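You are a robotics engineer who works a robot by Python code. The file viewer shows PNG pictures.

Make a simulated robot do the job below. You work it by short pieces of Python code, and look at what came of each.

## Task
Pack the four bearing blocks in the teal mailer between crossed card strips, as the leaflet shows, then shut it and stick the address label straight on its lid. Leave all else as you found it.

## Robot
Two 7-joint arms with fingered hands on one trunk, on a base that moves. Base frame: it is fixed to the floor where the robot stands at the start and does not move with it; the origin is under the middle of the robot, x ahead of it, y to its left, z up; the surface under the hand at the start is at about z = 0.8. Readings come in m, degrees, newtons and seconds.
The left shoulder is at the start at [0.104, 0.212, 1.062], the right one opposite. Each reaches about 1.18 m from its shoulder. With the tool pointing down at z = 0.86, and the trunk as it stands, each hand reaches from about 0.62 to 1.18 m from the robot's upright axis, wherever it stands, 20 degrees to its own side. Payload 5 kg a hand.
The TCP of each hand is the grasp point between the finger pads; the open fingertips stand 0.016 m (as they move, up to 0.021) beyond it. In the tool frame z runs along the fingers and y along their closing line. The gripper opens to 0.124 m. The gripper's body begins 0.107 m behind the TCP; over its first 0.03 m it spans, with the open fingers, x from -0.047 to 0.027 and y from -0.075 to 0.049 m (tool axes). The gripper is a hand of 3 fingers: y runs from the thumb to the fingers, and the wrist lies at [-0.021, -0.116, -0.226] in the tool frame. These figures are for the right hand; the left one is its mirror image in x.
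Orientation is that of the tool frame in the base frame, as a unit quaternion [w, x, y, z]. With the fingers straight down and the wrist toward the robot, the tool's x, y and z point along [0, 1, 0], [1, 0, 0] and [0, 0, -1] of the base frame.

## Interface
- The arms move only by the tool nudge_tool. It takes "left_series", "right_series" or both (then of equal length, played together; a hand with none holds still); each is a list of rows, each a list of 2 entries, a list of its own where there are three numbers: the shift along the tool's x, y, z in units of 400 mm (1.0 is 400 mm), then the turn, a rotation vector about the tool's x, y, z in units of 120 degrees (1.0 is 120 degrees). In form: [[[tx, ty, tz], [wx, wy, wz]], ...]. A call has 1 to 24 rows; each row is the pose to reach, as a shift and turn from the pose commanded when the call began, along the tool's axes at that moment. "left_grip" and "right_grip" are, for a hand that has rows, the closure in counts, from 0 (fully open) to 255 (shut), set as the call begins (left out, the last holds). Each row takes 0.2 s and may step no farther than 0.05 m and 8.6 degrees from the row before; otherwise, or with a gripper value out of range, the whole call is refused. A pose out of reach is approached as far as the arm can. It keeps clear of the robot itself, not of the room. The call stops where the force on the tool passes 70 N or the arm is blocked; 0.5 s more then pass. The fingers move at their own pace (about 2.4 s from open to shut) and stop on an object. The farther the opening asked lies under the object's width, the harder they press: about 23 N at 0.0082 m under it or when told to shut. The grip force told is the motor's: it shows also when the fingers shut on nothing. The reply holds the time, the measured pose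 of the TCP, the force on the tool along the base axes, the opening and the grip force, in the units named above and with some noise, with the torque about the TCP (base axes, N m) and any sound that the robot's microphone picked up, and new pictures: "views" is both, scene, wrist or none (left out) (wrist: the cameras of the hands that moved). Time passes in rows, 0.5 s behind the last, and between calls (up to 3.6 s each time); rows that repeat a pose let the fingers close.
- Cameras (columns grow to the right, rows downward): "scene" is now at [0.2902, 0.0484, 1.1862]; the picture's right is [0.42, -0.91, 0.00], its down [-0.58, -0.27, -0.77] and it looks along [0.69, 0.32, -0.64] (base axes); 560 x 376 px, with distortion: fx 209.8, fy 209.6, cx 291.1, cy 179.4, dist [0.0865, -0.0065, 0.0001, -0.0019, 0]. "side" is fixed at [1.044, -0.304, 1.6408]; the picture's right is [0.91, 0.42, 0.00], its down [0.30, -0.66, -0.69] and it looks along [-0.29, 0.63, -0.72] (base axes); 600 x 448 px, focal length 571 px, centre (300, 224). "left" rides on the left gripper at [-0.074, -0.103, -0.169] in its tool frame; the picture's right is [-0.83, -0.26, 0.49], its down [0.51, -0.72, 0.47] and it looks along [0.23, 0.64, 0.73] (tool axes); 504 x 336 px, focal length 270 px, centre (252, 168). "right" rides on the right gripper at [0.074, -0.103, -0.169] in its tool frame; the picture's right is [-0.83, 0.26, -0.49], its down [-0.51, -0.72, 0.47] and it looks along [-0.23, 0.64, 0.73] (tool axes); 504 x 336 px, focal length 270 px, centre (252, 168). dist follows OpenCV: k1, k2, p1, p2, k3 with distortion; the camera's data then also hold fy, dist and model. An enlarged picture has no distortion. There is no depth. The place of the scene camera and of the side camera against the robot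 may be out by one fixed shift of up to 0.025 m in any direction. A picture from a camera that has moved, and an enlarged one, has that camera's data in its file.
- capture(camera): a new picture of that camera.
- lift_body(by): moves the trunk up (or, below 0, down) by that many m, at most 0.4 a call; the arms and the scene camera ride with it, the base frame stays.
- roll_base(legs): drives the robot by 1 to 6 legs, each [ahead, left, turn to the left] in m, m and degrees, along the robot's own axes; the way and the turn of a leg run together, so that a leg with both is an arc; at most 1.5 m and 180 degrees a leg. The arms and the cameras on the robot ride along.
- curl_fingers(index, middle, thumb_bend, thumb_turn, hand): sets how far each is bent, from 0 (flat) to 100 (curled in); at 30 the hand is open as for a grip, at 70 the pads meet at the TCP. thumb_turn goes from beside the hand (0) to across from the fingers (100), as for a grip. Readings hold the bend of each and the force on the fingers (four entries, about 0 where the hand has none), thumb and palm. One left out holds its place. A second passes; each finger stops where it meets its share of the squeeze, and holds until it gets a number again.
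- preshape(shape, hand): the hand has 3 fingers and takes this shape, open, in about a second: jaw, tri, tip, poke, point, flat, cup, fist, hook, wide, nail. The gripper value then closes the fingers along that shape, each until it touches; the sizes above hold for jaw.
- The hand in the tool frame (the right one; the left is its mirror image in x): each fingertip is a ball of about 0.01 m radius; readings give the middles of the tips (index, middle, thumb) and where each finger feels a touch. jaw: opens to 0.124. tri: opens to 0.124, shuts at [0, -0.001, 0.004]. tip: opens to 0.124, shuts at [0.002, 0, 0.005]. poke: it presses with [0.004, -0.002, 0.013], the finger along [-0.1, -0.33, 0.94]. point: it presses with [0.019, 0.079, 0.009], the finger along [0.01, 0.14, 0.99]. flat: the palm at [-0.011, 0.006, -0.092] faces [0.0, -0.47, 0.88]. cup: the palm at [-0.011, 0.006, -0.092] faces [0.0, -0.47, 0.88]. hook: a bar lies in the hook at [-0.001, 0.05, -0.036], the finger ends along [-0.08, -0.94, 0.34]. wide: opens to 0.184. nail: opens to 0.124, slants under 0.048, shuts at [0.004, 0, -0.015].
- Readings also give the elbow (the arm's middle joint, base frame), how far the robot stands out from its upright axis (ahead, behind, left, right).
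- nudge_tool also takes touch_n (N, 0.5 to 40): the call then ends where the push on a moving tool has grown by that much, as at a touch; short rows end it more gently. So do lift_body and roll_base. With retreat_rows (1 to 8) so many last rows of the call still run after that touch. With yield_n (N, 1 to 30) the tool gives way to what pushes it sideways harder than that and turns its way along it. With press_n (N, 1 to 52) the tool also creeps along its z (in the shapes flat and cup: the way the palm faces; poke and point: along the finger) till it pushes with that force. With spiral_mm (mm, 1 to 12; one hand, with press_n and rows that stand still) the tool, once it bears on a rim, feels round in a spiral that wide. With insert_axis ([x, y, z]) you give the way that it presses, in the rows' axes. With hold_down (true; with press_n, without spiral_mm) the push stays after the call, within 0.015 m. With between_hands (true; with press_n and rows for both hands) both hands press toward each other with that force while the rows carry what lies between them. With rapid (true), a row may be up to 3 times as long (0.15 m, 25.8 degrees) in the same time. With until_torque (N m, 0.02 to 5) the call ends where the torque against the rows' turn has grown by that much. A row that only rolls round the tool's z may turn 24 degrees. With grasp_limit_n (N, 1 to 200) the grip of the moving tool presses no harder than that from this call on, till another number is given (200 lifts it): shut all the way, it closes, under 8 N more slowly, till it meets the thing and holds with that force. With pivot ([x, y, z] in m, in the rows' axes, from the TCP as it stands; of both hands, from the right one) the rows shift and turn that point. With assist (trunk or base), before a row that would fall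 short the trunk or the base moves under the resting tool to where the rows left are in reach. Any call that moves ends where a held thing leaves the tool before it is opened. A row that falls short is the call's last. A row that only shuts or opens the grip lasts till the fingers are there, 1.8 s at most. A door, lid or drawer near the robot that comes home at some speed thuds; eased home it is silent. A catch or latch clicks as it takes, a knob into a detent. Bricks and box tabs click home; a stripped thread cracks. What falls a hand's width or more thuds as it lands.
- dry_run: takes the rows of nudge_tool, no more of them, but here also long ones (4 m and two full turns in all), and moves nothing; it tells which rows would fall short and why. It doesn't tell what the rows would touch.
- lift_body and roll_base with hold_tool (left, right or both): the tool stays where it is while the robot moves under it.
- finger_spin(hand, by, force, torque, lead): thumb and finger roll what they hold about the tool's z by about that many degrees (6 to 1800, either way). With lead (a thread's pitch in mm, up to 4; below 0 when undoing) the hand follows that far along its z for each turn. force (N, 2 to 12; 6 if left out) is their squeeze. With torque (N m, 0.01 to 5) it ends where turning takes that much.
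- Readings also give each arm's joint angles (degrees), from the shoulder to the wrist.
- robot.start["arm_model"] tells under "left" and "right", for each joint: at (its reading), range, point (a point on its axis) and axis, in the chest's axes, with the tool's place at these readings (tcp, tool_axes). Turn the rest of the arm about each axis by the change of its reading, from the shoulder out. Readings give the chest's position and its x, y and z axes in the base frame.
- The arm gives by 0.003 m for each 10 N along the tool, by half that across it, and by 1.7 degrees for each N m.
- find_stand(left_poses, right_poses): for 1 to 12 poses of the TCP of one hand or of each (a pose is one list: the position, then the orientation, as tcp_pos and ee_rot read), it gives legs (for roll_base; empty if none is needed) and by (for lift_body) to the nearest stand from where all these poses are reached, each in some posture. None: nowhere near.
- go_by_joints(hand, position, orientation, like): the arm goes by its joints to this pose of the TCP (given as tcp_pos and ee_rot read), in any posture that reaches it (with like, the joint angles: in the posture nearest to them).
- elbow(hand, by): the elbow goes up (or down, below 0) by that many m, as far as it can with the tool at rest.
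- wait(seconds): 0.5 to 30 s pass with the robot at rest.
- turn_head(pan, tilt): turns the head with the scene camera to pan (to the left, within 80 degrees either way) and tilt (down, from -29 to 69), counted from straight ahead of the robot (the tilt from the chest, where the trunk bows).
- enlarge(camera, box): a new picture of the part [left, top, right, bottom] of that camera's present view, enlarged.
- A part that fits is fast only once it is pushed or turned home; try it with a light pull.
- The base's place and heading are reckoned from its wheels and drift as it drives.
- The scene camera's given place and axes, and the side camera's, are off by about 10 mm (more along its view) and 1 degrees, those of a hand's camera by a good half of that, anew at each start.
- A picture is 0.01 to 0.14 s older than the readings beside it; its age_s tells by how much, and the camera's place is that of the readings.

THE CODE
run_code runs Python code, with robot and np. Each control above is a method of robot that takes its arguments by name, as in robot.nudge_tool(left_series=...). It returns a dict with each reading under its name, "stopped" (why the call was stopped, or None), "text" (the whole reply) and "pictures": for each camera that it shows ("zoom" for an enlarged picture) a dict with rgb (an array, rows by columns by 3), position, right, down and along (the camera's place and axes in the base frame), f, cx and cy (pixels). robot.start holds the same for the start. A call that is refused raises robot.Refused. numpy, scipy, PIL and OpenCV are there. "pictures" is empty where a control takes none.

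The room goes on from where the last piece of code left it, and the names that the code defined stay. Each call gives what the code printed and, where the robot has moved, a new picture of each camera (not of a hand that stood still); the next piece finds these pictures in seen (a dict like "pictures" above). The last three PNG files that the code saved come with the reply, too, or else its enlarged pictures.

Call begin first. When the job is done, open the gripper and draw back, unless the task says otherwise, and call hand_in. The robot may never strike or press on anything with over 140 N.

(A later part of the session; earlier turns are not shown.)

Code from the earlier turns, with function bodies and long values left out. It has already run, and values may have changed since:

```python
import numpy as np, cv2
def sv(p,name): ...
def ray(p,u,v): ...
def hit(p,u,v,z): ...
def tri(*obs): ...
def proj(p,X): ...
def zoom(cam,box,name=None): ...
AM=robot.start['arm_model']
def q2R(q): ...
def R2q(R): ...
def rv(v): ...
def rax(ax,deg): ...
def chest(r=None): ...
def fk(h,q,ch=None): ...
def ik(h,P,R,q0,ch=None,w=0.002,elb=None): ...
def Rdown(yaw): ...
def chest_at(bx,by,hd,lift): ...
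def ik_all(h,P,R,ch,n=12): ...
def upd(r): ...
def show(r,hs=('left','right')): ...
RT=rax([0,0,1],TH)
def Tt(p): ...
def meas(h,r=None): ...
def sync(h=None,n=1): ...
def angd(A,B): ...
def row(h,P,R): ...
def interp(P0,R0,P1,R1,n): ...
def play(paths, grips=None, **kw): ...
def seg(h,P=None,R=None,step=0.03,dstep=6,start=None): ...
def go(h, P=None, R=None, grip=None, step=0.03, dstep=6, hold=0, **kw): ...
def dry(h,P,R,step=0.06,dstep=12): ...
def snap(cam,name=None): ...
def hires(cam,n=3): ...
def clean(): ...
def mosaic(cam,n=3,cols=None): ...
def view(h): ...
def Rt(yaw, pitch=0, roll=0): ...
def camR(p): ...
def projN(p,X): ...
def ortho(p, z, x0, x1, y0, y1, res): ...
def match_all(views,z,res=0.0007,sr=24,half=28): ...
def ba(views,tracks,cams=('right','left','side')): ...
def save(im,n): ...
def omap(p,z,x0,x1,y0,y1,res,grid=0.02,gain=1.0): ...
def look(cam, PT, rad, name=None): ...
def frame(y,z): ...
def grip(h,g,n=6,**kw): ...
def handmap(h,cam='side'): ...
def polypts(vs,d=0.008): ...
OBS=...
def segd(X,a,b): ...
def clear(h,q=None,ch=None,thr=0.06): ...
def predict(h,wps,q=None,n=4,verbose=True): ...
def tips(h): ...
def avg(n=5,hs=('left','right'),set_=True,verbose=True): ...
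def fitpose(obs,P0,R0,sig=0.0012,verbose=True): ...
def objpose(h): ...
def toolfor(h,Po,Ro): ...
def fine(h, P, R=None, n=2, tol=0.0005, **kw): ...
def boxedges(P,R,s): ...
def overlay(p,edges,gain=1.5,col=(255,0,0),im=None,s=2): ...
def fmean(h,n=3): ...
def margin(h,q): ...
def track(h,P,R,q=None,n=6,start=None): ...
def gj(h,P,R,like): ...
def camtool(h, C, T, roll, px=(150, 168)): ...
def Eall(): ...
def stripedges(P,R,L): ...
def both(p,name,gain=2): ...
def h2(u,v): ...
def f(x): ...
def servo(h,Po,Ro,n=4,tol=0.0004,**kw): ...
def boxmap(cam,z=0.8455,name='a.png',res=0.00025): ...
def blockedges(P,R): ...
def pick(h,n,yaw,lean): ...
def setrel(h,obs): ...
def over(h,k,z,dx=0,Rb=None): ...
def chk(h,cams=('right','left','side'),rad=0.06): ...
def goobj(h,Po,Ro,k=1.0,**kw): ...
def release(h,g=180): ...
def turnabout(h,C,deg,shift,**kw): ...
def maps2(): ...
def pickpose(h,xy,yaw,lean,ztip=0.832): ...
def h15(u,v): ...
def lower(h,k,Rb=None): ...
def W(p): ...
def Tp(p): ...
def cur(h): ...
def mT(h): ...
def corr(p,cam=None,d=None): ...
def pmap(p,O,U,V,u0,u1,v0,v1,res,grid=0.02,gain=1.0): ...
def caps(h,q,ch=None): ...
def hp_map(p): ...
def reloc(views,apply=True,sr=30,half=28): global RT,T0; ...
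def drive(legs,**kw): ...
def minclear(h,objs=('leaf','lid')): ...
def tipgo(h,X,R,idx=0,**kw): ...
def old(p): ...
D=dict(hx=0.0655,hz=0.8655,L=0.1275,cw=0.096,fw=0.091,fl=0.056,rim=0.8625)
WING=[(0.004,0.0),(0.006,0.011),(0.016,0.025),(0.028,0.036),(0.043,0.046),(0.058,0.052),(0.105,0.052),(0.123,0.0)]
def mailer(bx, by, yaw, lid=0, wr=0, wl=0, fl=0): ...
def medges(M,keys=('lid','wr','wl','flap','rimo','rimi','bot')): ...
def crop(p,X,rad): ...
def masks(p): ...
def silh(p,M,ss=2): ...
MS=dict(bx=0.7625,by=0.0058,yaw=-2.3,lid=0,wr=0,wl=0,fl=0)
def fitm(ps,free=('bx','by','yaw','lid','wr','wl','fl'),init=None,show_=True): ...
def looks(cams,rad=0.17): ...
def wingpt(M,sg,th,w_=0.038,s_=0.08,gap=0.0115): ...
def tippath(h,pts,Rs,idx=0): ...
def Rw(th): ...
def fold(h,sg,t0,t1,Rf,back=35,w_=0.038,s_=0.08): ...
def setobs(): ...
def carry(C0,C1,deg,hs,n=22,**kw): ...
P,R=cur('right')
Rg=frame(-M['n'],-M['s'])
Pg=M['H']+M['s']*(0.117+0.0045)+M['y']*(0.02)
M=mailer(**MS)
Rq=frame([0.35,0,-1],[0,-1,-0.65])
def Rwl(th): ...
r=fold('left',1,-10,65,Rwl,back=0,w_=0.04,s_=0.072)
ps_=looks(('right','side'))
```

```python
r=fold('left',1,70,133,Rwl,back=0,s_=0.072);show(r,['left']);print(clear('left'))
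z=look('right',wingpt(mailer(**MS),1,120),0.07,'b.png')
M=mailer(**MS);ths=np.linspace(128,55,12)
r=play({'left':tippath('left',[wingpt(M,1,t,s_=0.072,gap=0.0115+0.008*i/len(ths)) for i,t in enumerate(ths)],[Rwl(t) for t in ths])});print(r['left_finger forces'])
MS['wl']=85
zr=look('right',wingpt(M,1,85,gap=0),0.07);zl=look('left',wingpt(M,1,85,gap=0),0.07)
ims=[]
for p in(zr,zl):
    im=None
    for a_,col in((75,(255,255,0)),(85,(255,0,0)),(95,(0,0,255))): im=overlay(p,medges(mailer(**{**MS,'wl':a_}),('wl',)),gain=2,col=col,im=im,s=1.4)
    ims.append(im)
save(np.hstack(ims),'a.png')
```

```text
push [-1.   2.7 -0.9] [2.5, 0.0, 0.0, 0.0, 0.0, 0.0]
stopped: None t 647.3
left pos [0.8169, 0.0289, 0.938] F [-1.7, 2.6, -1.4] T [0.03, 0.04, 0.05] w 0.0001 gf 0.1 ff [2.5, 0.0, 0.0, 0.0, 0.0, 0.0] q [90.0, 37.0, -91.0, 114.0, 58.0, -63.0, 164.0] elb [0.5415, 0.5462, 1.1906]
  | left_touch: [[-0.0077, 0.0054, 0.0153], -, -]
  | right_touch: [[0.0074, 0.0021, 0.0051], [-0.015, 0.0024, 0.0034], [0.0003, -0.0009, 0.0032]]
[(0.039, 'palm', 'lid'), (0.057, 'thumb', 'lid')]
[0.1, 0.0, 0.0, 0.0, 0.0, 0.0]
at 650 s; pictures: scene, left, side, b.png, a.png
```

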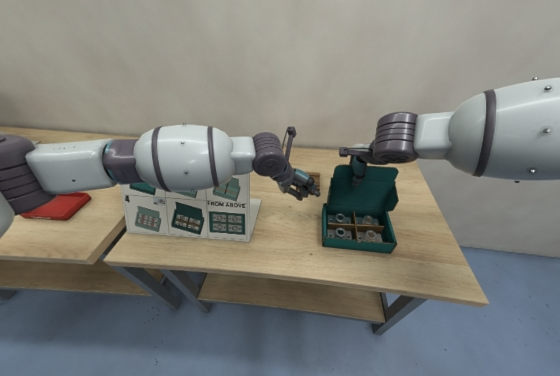

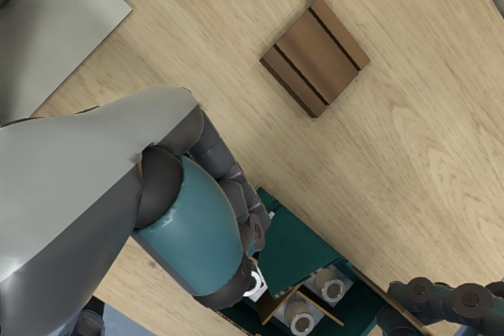

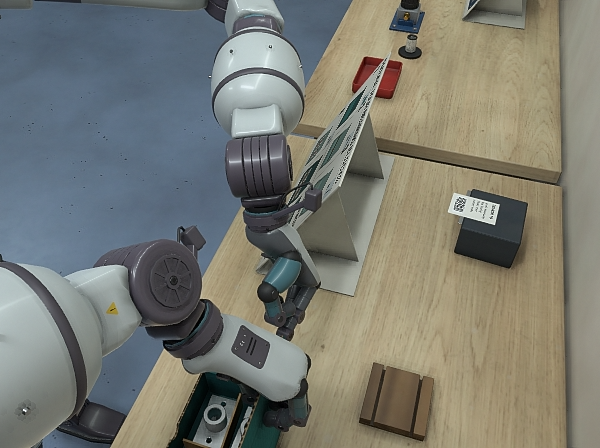

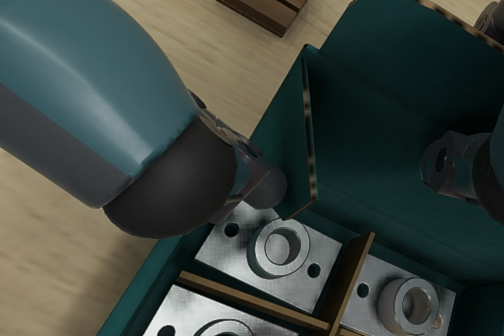

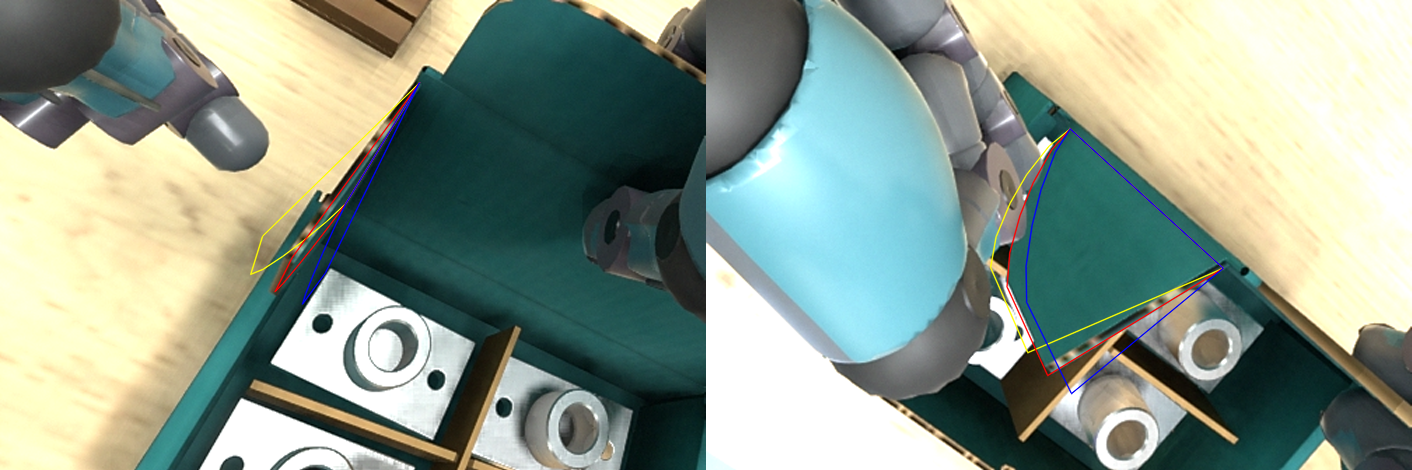

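```python
P,R=cur('right');r=go('right',P+[0.002,0,0.007],step=0.003,hold=1);print(Tt(r['right_force']))
r=grip('right',185,n=6);sync('right');P,R=cur('right');r=go('right',P+[0,0,0.12],step=0.015)
r=go('right',(0.87,-0.2,1.17),Rt(0,15,0));r=grip('right',0,n=10)
upd(robot.preshape(shape='poke',hand='right'));r=upd(robot.wait(seconds=2));print(r['right_bend'],r['right_fingertips'])
P,R=cur('left');r=go('left',P+[-0.06,0.0,0.04],step=0.02)
ps_=looks(('left','right'));fitm(ps_,free=('bx','by','yaw','lid','fl'));setobs();M=mailer(**MS)
Rs_=Rt(-90,0,80);print(Rs_)
Xs=M['H']+M['s']*0.10+M['n']*0.0115+M['y']*0.005
predict('left',[((0.72,-0.02,1.02),Rs_),((0.73,-0.15,0.975),Rs_),(Xs,Rs_)],n=8);print(dry('left',(0.72,-0.02,1.02),Rs_))
```

```text
[-0.0425  2.0219  5.9   ]
[73.0, 93.0, 100.0, 84.0] [[0.0062, -0.007, 0.0017], [-0.0131, -0.0042, -0.0571], [0.0213, 0.0049, -0.0427]]
{'bx': 0.7916, 'by': -0.1613, 'yaw': 0.6, 'lid': -1.3, 'wr': 88.4, 'wl': 85.0, 'fl': 1.4} 724
[[ 0.1736  0.      0.9848]
 [ 0.     -1.      0.    ]
 [ 0.9848  0.     -0.1736]]
[ 0.72 -0.02  1.02] err 0.030 24.9 [-12. -22. -10. 128.  77. -37. 171.] elb [0.03 0.03 0.92] []
[ 0.73  -0.15   0.975] err 0.022 20.1 [ -9. -22. -22. 117.  73. -25. 171.] elb [0.05 0.02 0.92] [(0.056, 'cam', 'table')]
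[ 0.849 -0.156  0.966] err 0.022 21.9 [  8. -22. -16. 103.  78. -23. 171.] elb [0.18 0.03 0.88] [(0.009, 'cam', 'table'), (0.027, 'cam', 'lid'), (0.034, 'palm', 'lid'), (0.036, 'thumb', 'lid')]
left hand would fall short: row 10, 11, 12, 13, 14 (row 10: joint 2, 7 at its end (1 is at the shoulder); short by 0.005 m and 10.0 degrees; another posture of the arm reaches the last pose; with assist the robot looks for a place from which the rows are in reach)
left fingertips at the last pose, as now bent (base frame): [[0.718, 0.071, 1.015], [0.661, 0.069, 1.042], [0.664, 0.069, 1.021]]
at 671 s; pictures: scene, right, left, side, a.png
```

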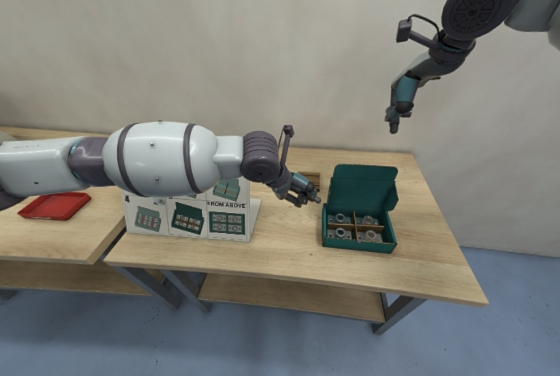

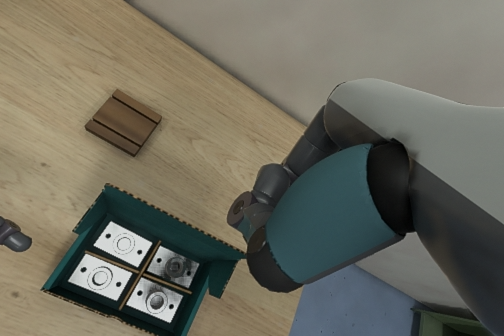

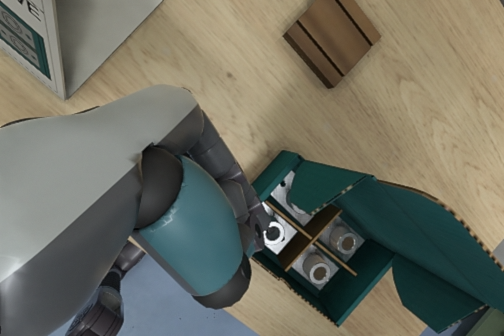

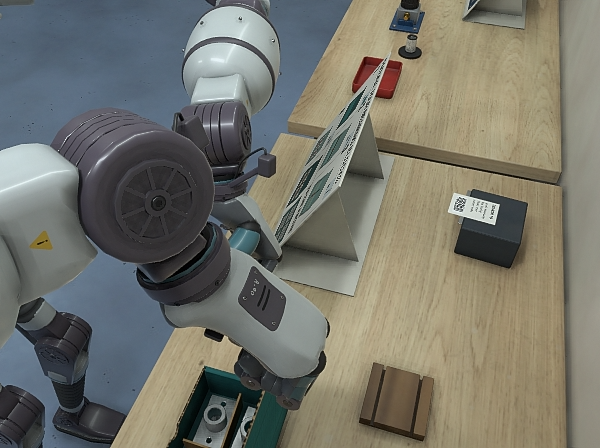

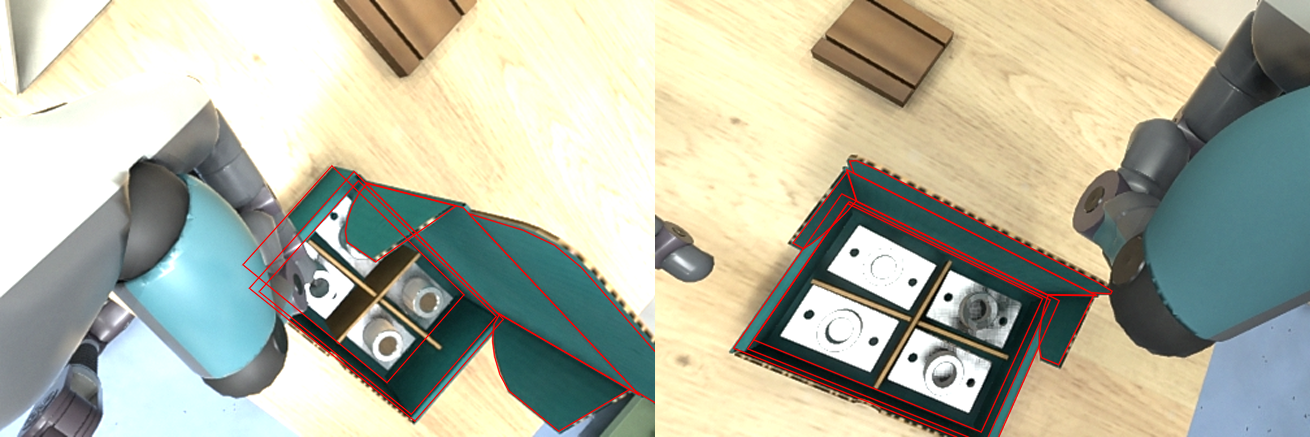

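```python
import inspect
r=robot.wait(seconds=0.5); upd(r); print(r['text'])
```

```text
clock: 671.6
left_tcp_pos: [0.765, 0.0787, 0.979]
left_ee_rot: [0.122, 0.115, 0.872, -0.46]
left_force: [-0.4, 0.1, -1.1]
left_mean force: [0.07, -0.11, -0.08]
left_wrist_torque: [0.01, 0.0, 0.0]
left_grip_width: 0.0001
left_grasp_force: 0.0
left_shape: poke
left_bend: [71.0, 93.0, 100.0, 100.0]
left_finger forces: [0.1, 0.1, 0.1, 0.0, 0.0, 0.1]
left_fingertips: [[-0.004, 0.0007, 0.0042], [0.0127, -0.0039, -0.0572], [-0.0076, -0.004, -0.0502]]
left_joint angles: [92.4, 45.7, -89.5, 121.8, 65.7, -62.5, 153.2]
left_elbow: [0.4926, 0.6026, 1.2213]
right_tcp_pos: [0.8881, -0.0872, 1.1689]
right_ee_rot: [-0.087, 0.654, 0.746, -0.096]
right_force: [0.4, -0.3, 0.3]
right_mean force: [0.3, 0.25, 0.24]
right_wrist_torque: [-0.02, 0.01, 0.02]
right_grip_width: 0.0
right_grasp_force: 0.1
right_shape: poke
right_bend: [73.0, 93.0, 100.0, 84.0]
right_finger forces: [0.1, 0.0, 0.0, 0.1, 0.1, 0.0]
right_fingertips: [[0.0062, -0.007, 0.0017], [-0.0131, -0.0042, -0.0571], [0.0219, 0.0038, -0.0432]]
right_joint angles: [131.7, 51.5, -108.1, 108.2, 85.3, -73.3, 57.5]
right_elbow: [0.5947, -0.4866, 1.4406]
trunk travel left (down, up): [-0.506, 0.057]
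robot x, y, heading: [0.1763, 0.0264, 7.4]
stands out: [0.769, 0.26, 0.605, 0.654]
chest position: [0.2038, 0.0287, 1.3271]
chest axes: [[0.9401, 0.1261, -0.3168], [-0.133, 0.9911, 0.0], [0.314, 0.0421, 0.9485]]
head pan, tilt: [5.1, 44.9]
at 672 s; pictures: scene, side
```

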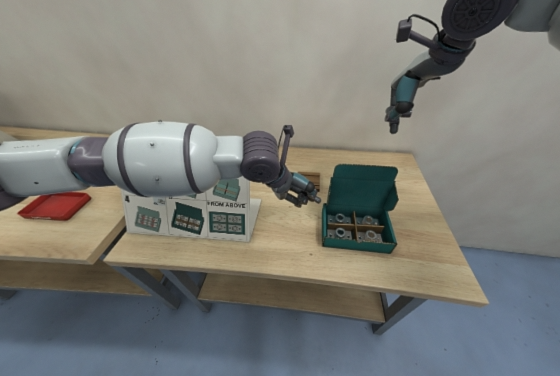

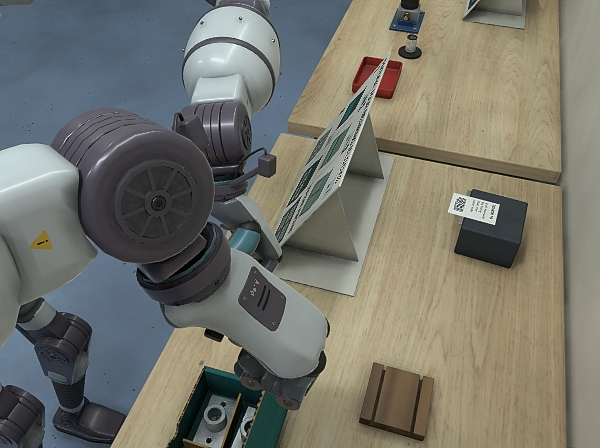

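```python
print(D,WING,MS,OBS.keys())
import os;print([f for f in os.listdir('.') if f.endswith('png')])
print(mT('left'),mT('right'))
```

```text
{'hx': 0.0663, 'hz': 0.8655, 'L': 0.129, 'cw': 0.096, 'fw': 0.091, 'fl': 0.056, 'rim': 0.863} [(0.004, 0.0), (0.006, 0.011), (0.016, 0.025), (0.028, 0.036), (0.043, 0.046), (0.058, 0.052), (0.105, 0.052), (0.123, 0.0)] {'bx': 0.791647815514414, 'by': -0.16126367655115953, 'yaw': 0.6289643146218284, 'lid': -1.3162501840478424, 'wr': 88.40442728465199, 'wl': 85.0, 'fl': 1.3556883774349031} dict_keys(['lid', 'leaf', 'disp', 'table', 'wall'])
['a.png', 'c.png', 'b.png']
(array([ 0.7699, -0.0193,  0.979 ]), array([[-0.9248,  0.3804,  0.0002],
       [ 0.2079,  0.506 , -0.8371],
       [-0.3185, -0.7741, -0.5471]])) (array([ 0.8709, -0.1995,  1.1689]), array([[-0.0028,  0.9665, -0.2568],
       [ 1.    ,  0.0038,  0.0034],
       [ 0.0042, -0.2568, -0.9665]]))
at 672 s; pictures: none, as the robot has not moved
```

```python
setobs();M=mailer(**MS)
Pl,Rl=cur('left')
q=predict('left',[(np.array([0.74,0.0,1.10]),Rl),(np.array([0.76,0.06,1.18]),Rt(-25,15,0)),(np.array([0.72,-0.05,1.18]),Rt(-90,0,0)),(np.array([0.72,-0.10,1.10]),Rt(-90,0,45)),(np.array([0.74,-0.15,0.98]),Rt(-90,0,80)),(np.array([0.845,-0.15,0.97]),Rt(-90,0,85))],n=8)
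for R_ in (Rt(-90,0,85),Rt(-90,0,95),Rt(-110,0,85)):
  for q0 in ([30,20,-60,100,0,0,0],[60,30,-90,110,90,-30,0],[20,10,-30,120,-90,30,90],[60,45,-90,120,65,-60,50]):
    q,e,a,pts=ik('left',W([0.845,-0.15,0.97]),RT@R_,np.array(q0,float));print(q.round(0),round(e,3),round(a,1),Tp(pts[3]).round(2),clear('left',q)[:3])
print(AM['left']['range'])
```

```text
[0.74 0.   1.1 ] err 0.000 0.0 [101.  50. -84. 130.  77. -69. 154.] elb [0.55 0.56 1.28] []
[0.76 0.06 1.18] err 0.000 0.0 [117.  44. -85. 121.  83. -82.  52.] elb [0.59 0.52 1.38] []
[ 0.72 -0.05  1.18] err 0.000 0.0 [106.  38. -76. 117. 101. -66. -12.] elb [0.62 0.48 1.31] []
[ 0.72 -0.1   1.1 ] err 0.000 0.0 [ 97.  34. -86. 137.  33. -65.   5.] elb [0.63 0.45 1.24] []
[ 0.74 -0.15  0.98] err 0.000 0.0 [  77.   27. -102.  127.  -31.  -66.    6.] elb [0.6  0.4  1.09] []
[ 0.845 -0.15   0.97 ] err 0.000 0.0 [  80.   27. -100.  114.  -35.  -55.   12.] elb [0.61 0.4  1.1 ] [(0.035, 'thumb', 'lid'), (0.05, 'cam', 'lid')]
[ 45.  21. -61. 114. -25. -37. -31.] 0.0 0.0 [0.44 0.36 0.92] [(0.035, 'thumb', 'lid'), (0.05, 'cam', 'lid')]
[ 51.  24. -68. 114. -29. -40. -21.] 0.0 0.0 [0.48 0.38 0.95] [(0.035, 'thumb', 'lid'), (0.05, 'cam', 'lid')]
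[  16.   -9.  -26.  114. -161.   33.   67.] 0.0 0.0 [0.24 0.12 0.85] [(0.035, 'thumb', 'lid'), (0.05, 'cam', 'lid')]
[  82.   26. -103.  114.  -35.  -56.   14.] 0.0 0.0 [0.62 0.4  1.12] [(0.035, 'thumb', 'lid'), (0.05, 'cam', 'lid')]
[ 37.  18. -55. 111. -40. -25. -31.] 0.0 0.0 [0.39 0.33 0.89] [(0.023, 'cam', 'lid'), (0.035, 'thumb', 'lid'), (0.06, 'cam', 'table')]
[ 41.  21. -60. 111. -44. -29. -23.] 0.0 0.0 [0.42 0.35 0.9 ] [(0.023, 'cam', 'lid'), (0.035, 'thumb', 'lid'), (0.06, 'cam', 'table')]
[  16.   -6.  -28.  111. -151.   21.   53.] 0.0 0.0 [0.24 0.15 0.85] [(0.023, 'cam', 'lid'), (0.035, 'thumb', 'lid'), (0.06, 'cam', 'table')]
[  84.   24. -109.  111.  -48.  -61.   19.] 0.0 0.0 [0.63 0.38 1.12] [(0.023, 'cam', 'lid'), (0.035, 'thumb', 'lid'), (0.06, 'cam', 'table')]
[ 59.  33. -72. 112. -13. -16. -25.] 0.0 0.0 [0.51 0.44 1.01] [(0.007, 'thumb', 'lid'), (0.054, 'cam', 'lid'), (0.054, 'palm', 'lid')]
[ 51.  30. -63. 112.  10. -16. -54.] 0.0 0.0 [0.47 0.43 0.97] [(0.007, 'thumb', 'lid'), (0.054, 'cam', 'lid'), (0.054, 'palm', 'lid')]
[  31.   13.  -36.  112. -130.   31.   65.] 0.0 0.0 [0.35 0.31 0.87] [(0.007, 'thumb', 'lid'), (0.054, 'cam', 'lid'), (0.054, 'palm', 'lid')]
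[ 65.  34. -79. 112. -27. -18.  -8.] 0.0 0.0 [0.53 0.45 1.04] [(0.007, 'thumb', 'lid'), (0.054, 'cam', 'lid'), (0.054, 'palm', 'lid')]
[[-66.0, 170.0], [-23.0, 147.0], [-147.0, 147.0], [2.0, 144.0], [-164.0, 164.0], [-115.0, 115.0], [-172.0, 172.0]]
at 672 s; pictures: none, as the robot has not moved
```

```python
for P,R in [(np.array([0.74,0.0,1.10]),Rl),(np.array([0.76,0.06,1.18]),Rt(-25,15,0)),(np.array([0.72,-0.03,1.18]),Rt(-90,0,0)),(np.array([0.72,-0.10,1.10]),Rt(-90,0,45)),(np.array([0.74,-0.15,0.98]),Rt(-90,0,80))]:
    r=go('left',P,R,step=0.04,dstep=8)
    print(np.round(r['left_joint angles']),Tp(r['left_elbow']).round(2),clear('left'))
    if r['stopped'] or np.linalg.norm(mT('left')[0]-P)>0.008:break
show(r)
```

```text
[101.  50. -83. 130.  77. -70. 154.] [0.55 0.56 1.28] []
[117.  44. -86. 120.  83. -82.  53.] [0.59 0.52 1.38] []
[106.  40. -77. 118. 102. -65. -14.] [0.61 0.5  1.32] []
[ 99.  34. -88. 137.  33. -64.   7.] [0.63 0.46 1.26] []
[  80.   26. -104.  127.  -30.  -67.    8.] [0.61 0.39 1.1 ] []
stopped: None t 681.8
left pos [0.7525, -0.0534, 0.9808] F [0.3, 1.2, 0.1] T [0.02, 0.02, -0.03] w 0.0001 gf 0.1 ff [0.0, 0.0, 0.1, 0.1, 0.0, 0.0] q [80.0, 26.0, -104.0, 127.0, -30.0, -67.0, 8.0] elb [0.5519, 0.4677, 1.0968]
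right pos [0.8881, -0.0869, 1.1691] F [-1.0, -0.7, 0.7] T [-0.01, -0.01, -0.02] w 0.0 gf 0.1 ff [0.0, 0.0, 0.0, 0.1, 0.1, 0.0] q [132.0, 52.0, -108.0, 108.0, 85.0, -73.0, 58.0] elb [0.5981, -0.4899, 1.4377]
at 682 s; pictures: scene, left, side
```

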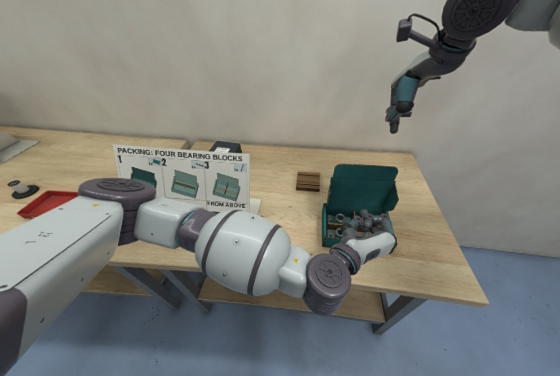

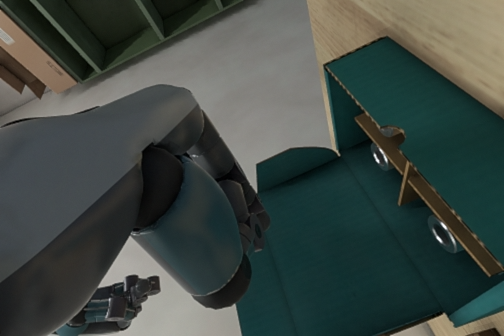

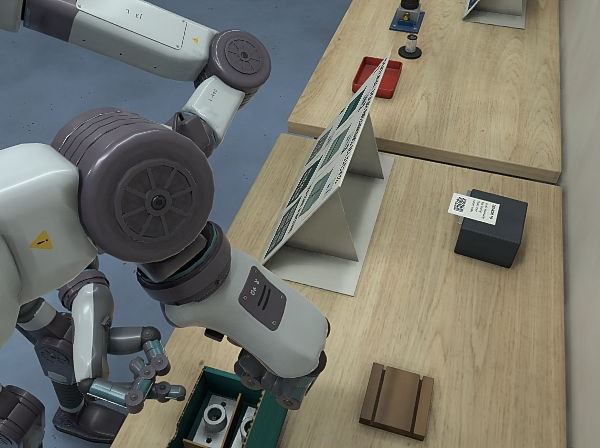

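```python
ps=looks(['left','right'],0.16)
M=mailer(**MS)
save(overlay(ps[0],medges(M),gain=1.8,s=1.8),'a.png');save(overlay(ps[1],medges(M),gain=1.8,s=1.8),'b.png')
print(tips('left'),tips('right'))
```

```text
[[ 0.7442 -0.1494  0.9761]
 [ 0.6865 -0.1448  1.003 ]
 [ 0.6899 -0.1448  0.9818]] [[ 0.8637 -0.193   1.1693]
 [ 0.8816 -0.2125  1.2253]
 [ 0.8847 -0.1775  1.209 ]]
at 682 s; pictures: a.png, b.png
```

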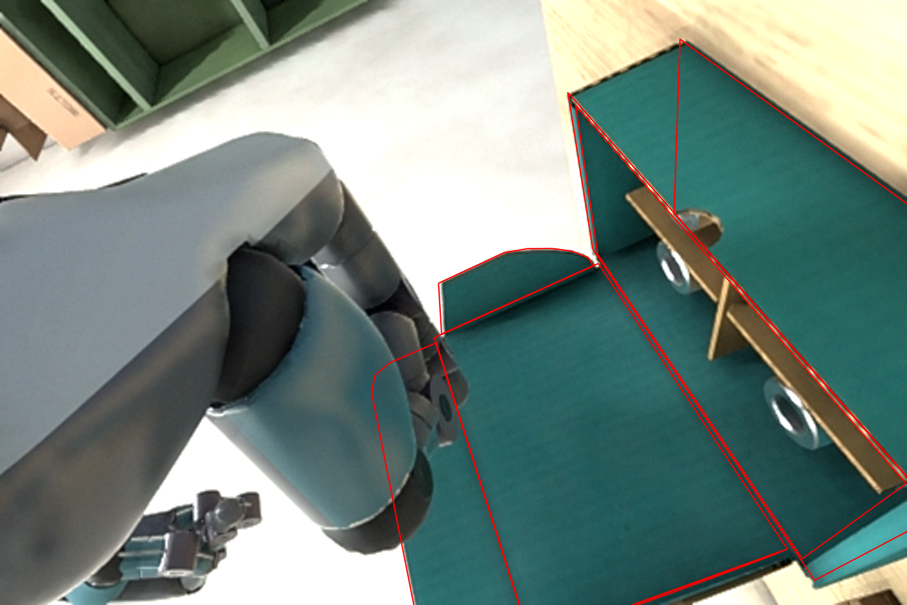

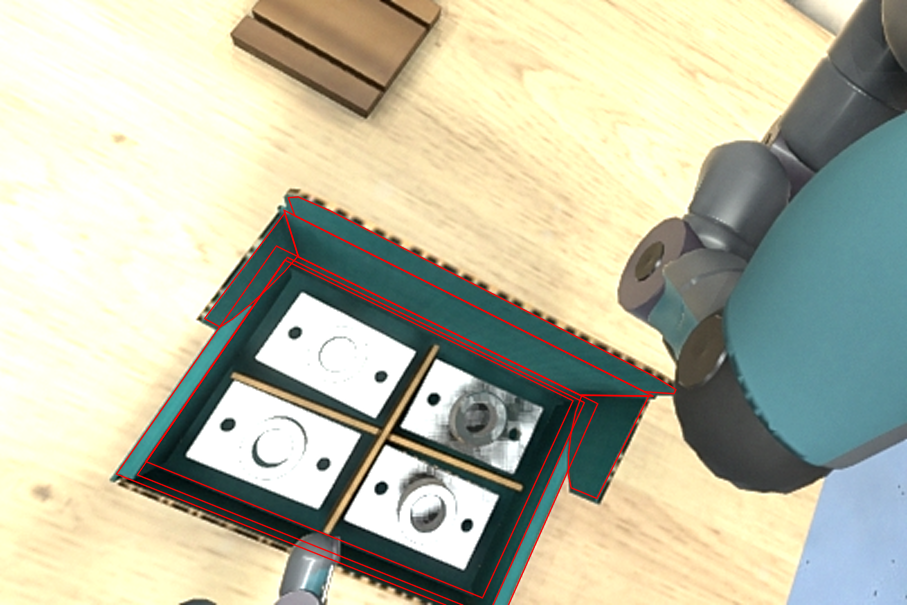

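```python
def lidpt(M,s_,y_,n_): return M['H']+M['s']*s_+M['y']*y_+M['n']*n_
def flappt(M,ph,d_=0.042,y_=0,gap=0.0115):
    t=np.radians(ph);d=M['s']*np.cos(t)+M['n']*np.sin(t);o=-M['n']*np.cos(t)+M['s']*np.sin(t)
    return M['H']+M['s']*D['L']+M['y']*y_+d*d_+o*gap
M3=mailer(**{**MS,'lid':3})
RL=Rt(-90,0,88);RR=Rt(0,0,0)
XL=lidpt(M3,0.104,0.0,0.0115);print(XL)
r=tipgo('left',XL-[0.05,0,0],RL);r=tipgo('left',XL,RL,step=0.015,hold=2);print(tips('left')[0],Tt(r['left_mean force']))
XR=flappt(M,0,gap=0.022);print(XR)
predict('right',[(XR+[0,0,0.06],RR),(XR,RR)])
r=tipgo('right',XR+[0.005,0,0.06],RR);r=tipgo('right',XR,RR,step=0.015,hold=2);print(tips('right')[0],Tt(r['right_mean force']));show(r)
```

```text
[ 0.841  -0.1607  0.9688]
[ 0.839  -0.1607  0.9688] [ 0.1989  0.1357 -0.29  ]
[ 0.8839 -0.1603  1.0359]
[ 0.884 -0.16   1.096] err 0.000 0.0 [ 126.   51. -111.  117.   60.  -65.   76.] elb [ 0.54 -0.56  1.4 ] []
[ 0.884 -0.16   1.036] err 0.000 0.0 [ 121.   50. -113.  116.   54.  -63.   79.] elb [ 0.55 -0.55  1.38] [(0.04, 'thumb', 'lid')]
[ 0.8831 -0.1592  1.0356] [0.3848 0.0917 0.19  ]
stopped: None t 686.5
left pos [0.8471, -0.0526, 0.9732] F [-0.5, -0.1, -0.2] T [0.01, 0.0, 0.01] w 0.0001 gf 0.0 ff [0.1, 0.0, 0.0, 0.0, 0.1, 0.0] q [81.0, 25.0, -104.0, 114.0, -39.0, -58.0, 14.0] elb [0.5648, 0.4588, 1.1084]
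right pos [0.8947, -0.0499, 1.0411] F [-0.7, 0.5, -0.7] T [-0.04, -0.02, 0.02] w 0.0 gf 0.1 ff [0.0, 0.0, 0.0, 0.1, 0.0, 0.1] q [122.0, 51.0, -113.0, 117.0, 54.0, -62.0, 79.0] elb [0.6136, -0.4806, 1.3801]
at 687 s; pictures: scene, right, left, side
```

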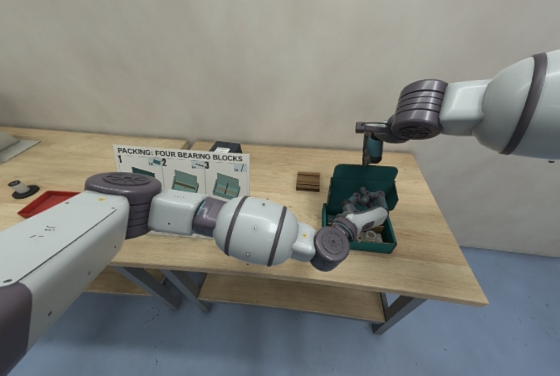

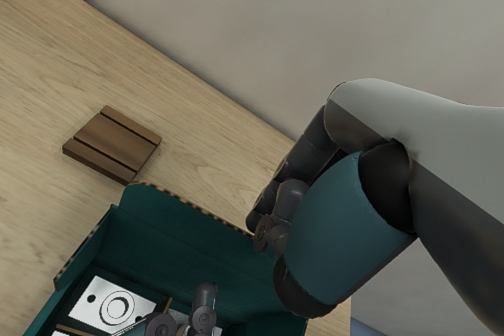

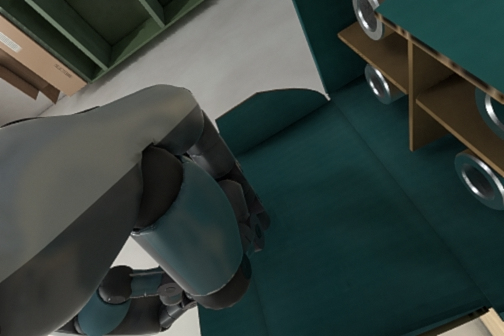

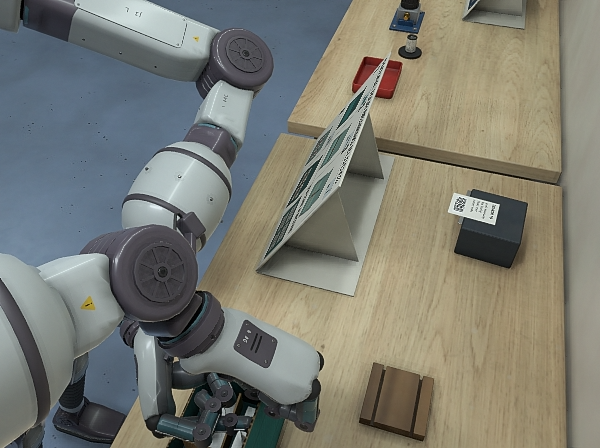

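```python
M4=mailer(**{**MS,'lid':4})
def foldflap(Mx,a0,a1,R=RR,d_=0.042,y_=0,pre=[]):
    ths=list(np.linspace(a0,a1,max(2,int(abs(a1-a0)/4)+1)))+[a1]*3
    pts=list(pre)+[flappt(Mx,t,d_,y_) for t in ths]
    r=play({'right':tippath('right',pts,[R]*len(pts))})
    print(a1,'R',Tt(r['right_mean force']).round(1),r['right_finger forces'],'L',Tt(r['left_force']).round(1),r['left_finger forces'],tips('right')[0]-pts[-1]);return r
X0=tips('right')[0];X1=flappt(M4,0)
r=foldflap(M4,0,35,pre=[X0+(X1-X0)*k/4 for k in (1,2,3)])
ps=looks(['left','right'],0.16)
Mx=mailer(**{**MS,'lid':4,'fl':35})
save(np.hstack([overlay(p,medges(Mx),gain=1.8,s=1.4) for p in ps]),'a.png')
```

```text
35 R [5.3 0.5 0.2] [5.5, 0.0, 0.1, 0.0, 0.1, 0.1] L [-9.3  0.1  0.6] [8.7, 0.0, 0.1, 0.1, 0.0, 0.1] [ 0.0022 -0.0002  0.0015]
at 690 s; pictures: scene, right, left, side, a.png
```

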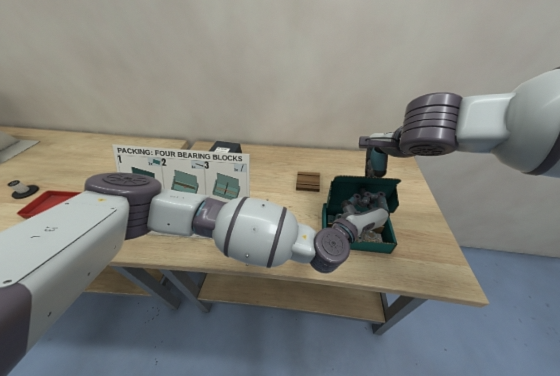

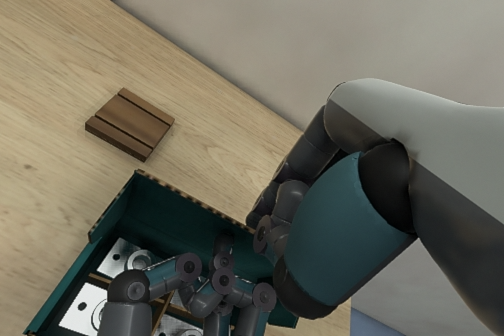

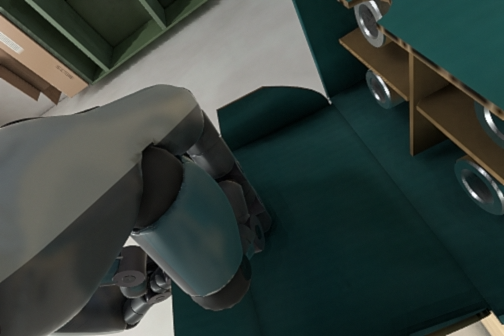

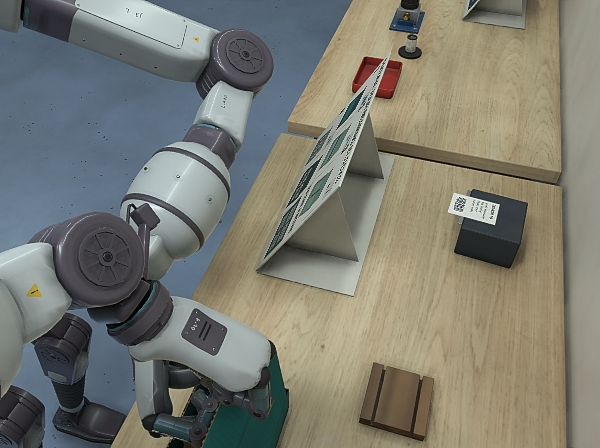

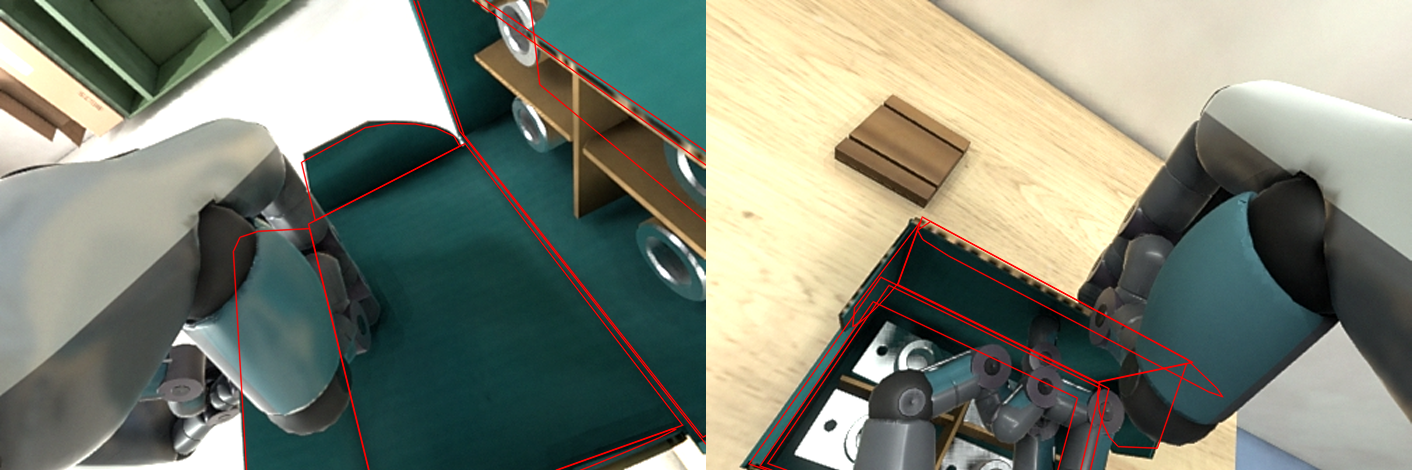

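```python
def foldflap2(Mx,a0,a1,d0,d1,R=RR,y_=0,h='right'):
    n=max(2,int(abs(a1-a0)/4)+1);ths=list(np.linspace(a0,a1,n))[1:]+[a1]*3;ds=list(np.linspace(d0,d1,n))[1:]+[d1]*3
    pts=[flappt(Mx,t,d_,y_) for t,d_ in zip(ths,ds)]
    r=play({h:tippath(h,pts,[R]*len(pts))})
    print(a1,'R',Tt(r.get('right_mean force',r['right_force'])).round(1),r['right_finger forces'],'L',Tt(r['left_force']).round(1),r['left_finger forces'],tips(h)[0]-pts[-1]);return r
r=foldflap2(M4,35,55,0.042,0.039)
r=foldflap2(M4,55,75,0.039,0.037)
ps=looks(['left','right'],0.16)
Mx=mailer(**{**MS,'lid':4,'fl':75})
save(np.hstack([overlay(p,medges(Mx),gain=1.8,s=1.4) for p in ps]),'a.png')
```

```text
55 R [ 4.7 -0.   3.9] [6.0, 0.0, 0.0, 0.0, 0.0, 0.0] L [-6.4  0.8 -4. ] [7.0, 0.1, 0.0, 0.1, 0.0, 0.0] [ 0.0006 -0.0001  0.0017]
75 R [ 1.4 -0.6  6.1] [6.2, 0.0, 0.0, 0.0, 0.0, 0.0] L [-3.   0.9 -1.6] [3.3, 0.1, 0.0, 0.0, 0.1, 0.0] [-0.0003 -0.0001  0.0034]
at 694 s; pictures: scene, right, side, a.png
```

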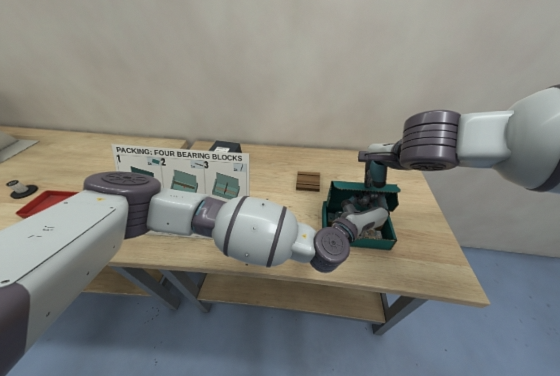

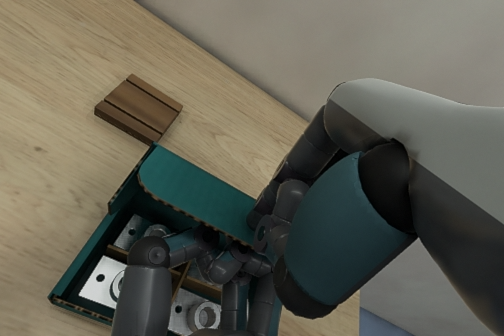

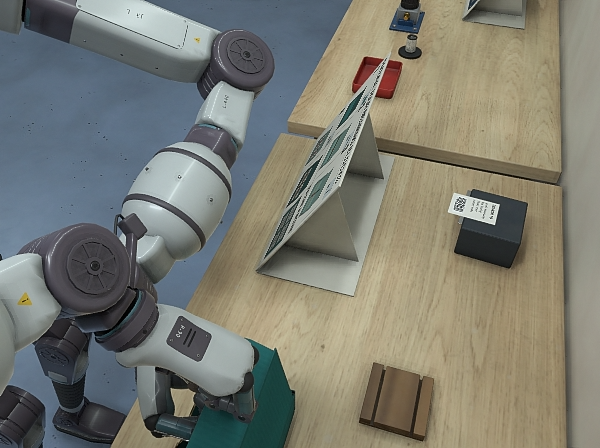

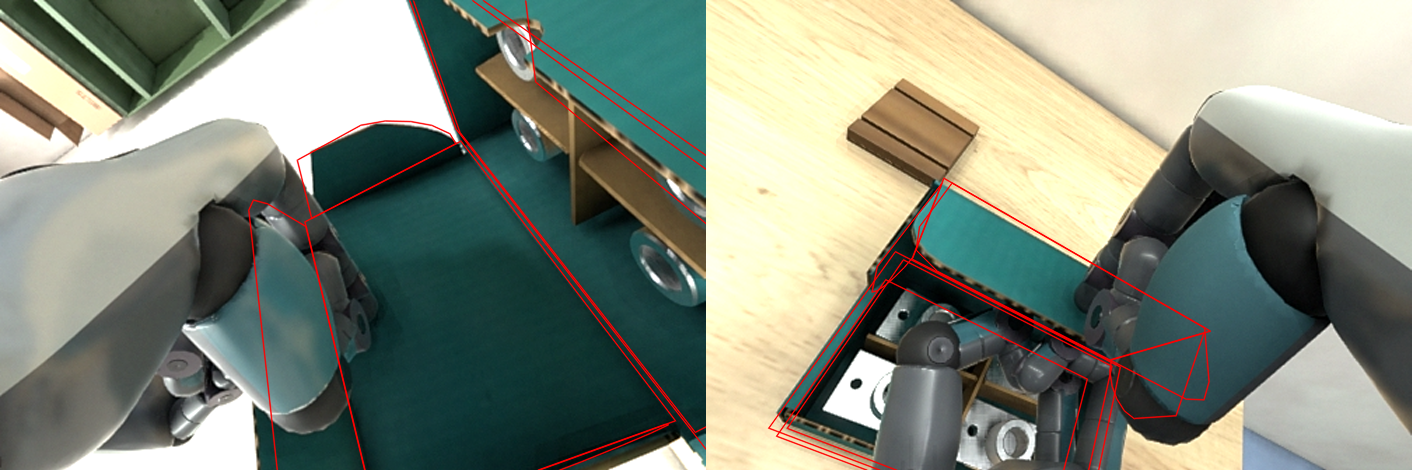

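```python
old=dict(MS)
fitm(ps,free=('bx','by','yaw','lid','fl'),init={'lid':5,'fl':70,'bx':MS['bx']+0.004})
sv(ps[0],'b.png')
```

```text
{'bx': 0.8054, 'by': -0.1602, 'yaw': 0.8, 'lid': 11.9, 'wr': 88.4, 'wl': 85.0, 'fl': 58.4} 1215
at 694 s; pictures: a.png, b.png
```

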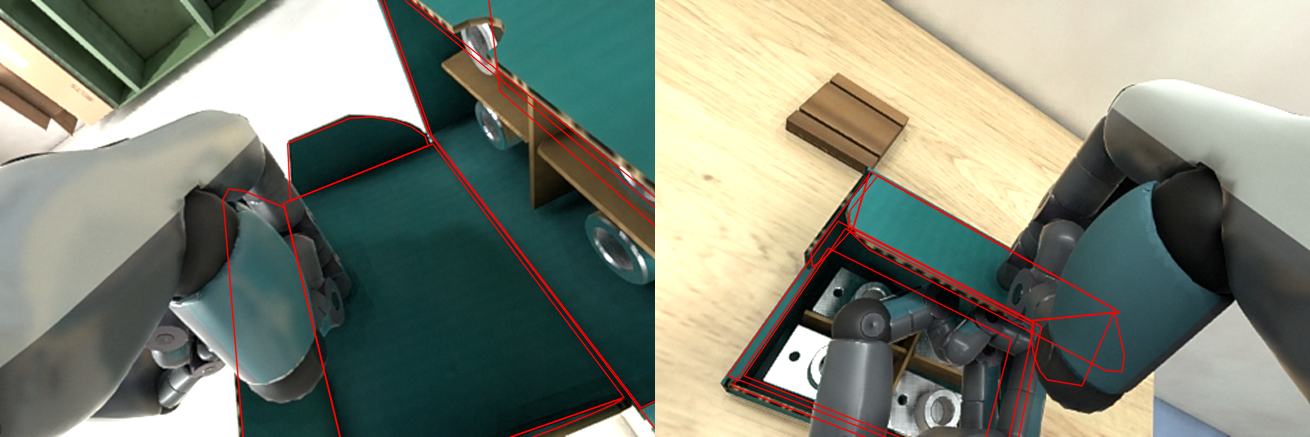

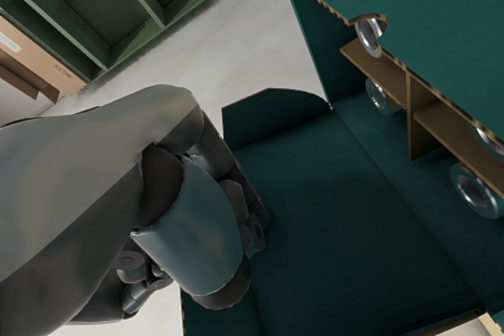

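```python
P,R=cur('left')
r=go('left',P+[-0.015,0,-0.004],R,step=0.005,hold=2);print('R',Tt(r['right_force']).round(1),r['right_finger forces'],'L',Tt(r['left_force']).round(1),r['left_finger forces'])
if r['left_finger forces'][0]<0.5:
    r=go('left',P+[-0.085,0,-0.004],R,step=0.02,hold=2);print('R',Tt(r['right_force']).round(1),r['right_finger forces'],'L',Tt(r['left_force']).round(1),r['left_finger forces'])
ps=looks(['left','right'],0.16)
fitm(ps,free=('bx','by','yaw','lid','fl'))
M=mailer(**MS);F=M['H']+M['s']*D['L'];v=tips('right')[0]-F;print('d',v@M['fd'],'gap',np.linalg.norm(np.cross(v,M['fd'])))
```

```text
R [-0.3 -0.2  4. ] [3.7, 0.0, 0.1, 0.0, 0.0, 0.1] L [ 0.5  0.8 -0.6] [0.1, 0.0, 0.0, 0.1, 0.0, 0.0]
R [-1.1  0.7  4.1] [3.6, 0.1, 0.0, 0.0, 0.0, 0.0] L [ 0.1 -0.2  0.3] [0.0, 0.0, 0.0, 0.0, 0.0, 0.0]
{'bx': 0.7992, 'by': -0.1594, 'yaw': 1.2, 'lid': 11.8, 'wr': 88.4, 'wl': 85.0, 'fl': 57.8} 1930
d 0.02849354738491134 gap 0.013116607944921272
at 697 s; pictures: scene, left, side, a.png
```

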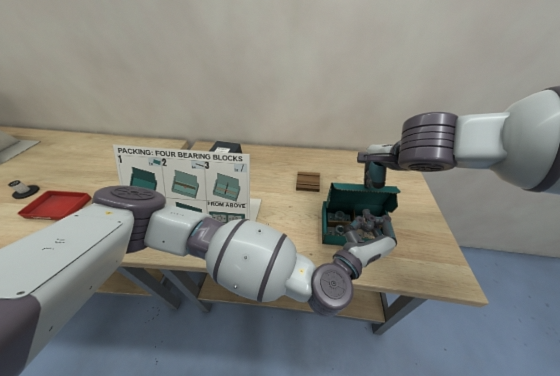

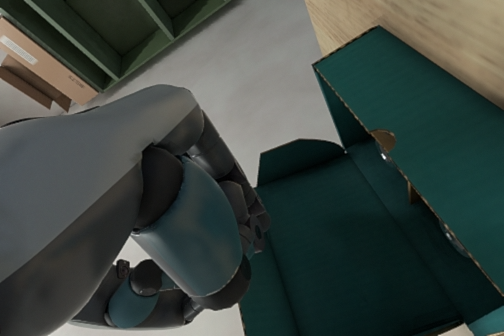

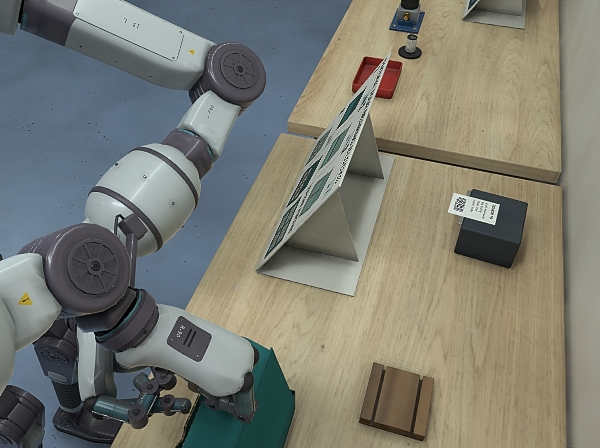

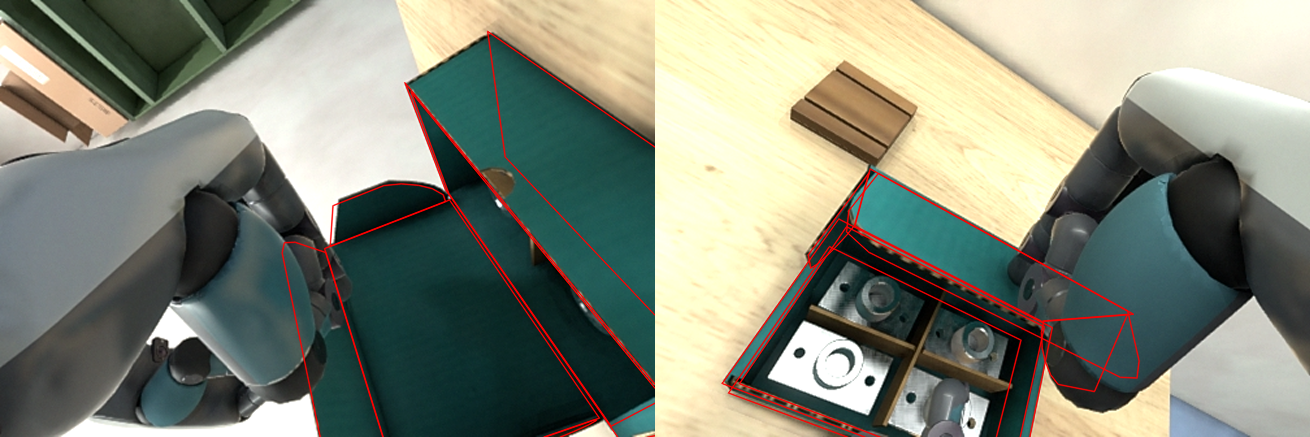

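```python
fitm(ps[1:],free=('bx','by','yaw','lid','fl'),init={'bx':0.804,'lid':14.5,'fl':55},show_=False)
M=mailer(**MS);F=M['H']+M['s']*D['L'];v=tips('right')[0]-F;print('d',v@M['fd'],'gap',np.linalg.norm(np.cross(v,M['fd'])))
z=look('right',M['B']([0,0.03,0.9]),0.12)
save(overlay(z,medges(M),gain=1.8,s=1.6),'a.png');save(overlay(ps[0],medges(M),gain=1.8,s=1.8),'b.png')
```

```text
{'bx': 0.8016, 'by': -0.1593, 'yaw': 1.0, 'lid': 12.8, 'wr': 88.4, 'wl': 85.0, 'fl': 49.6} 624
d 0.0302003146550063 gap 0.009913358560504954
at 697 s; pictures: a.png, b.png
```

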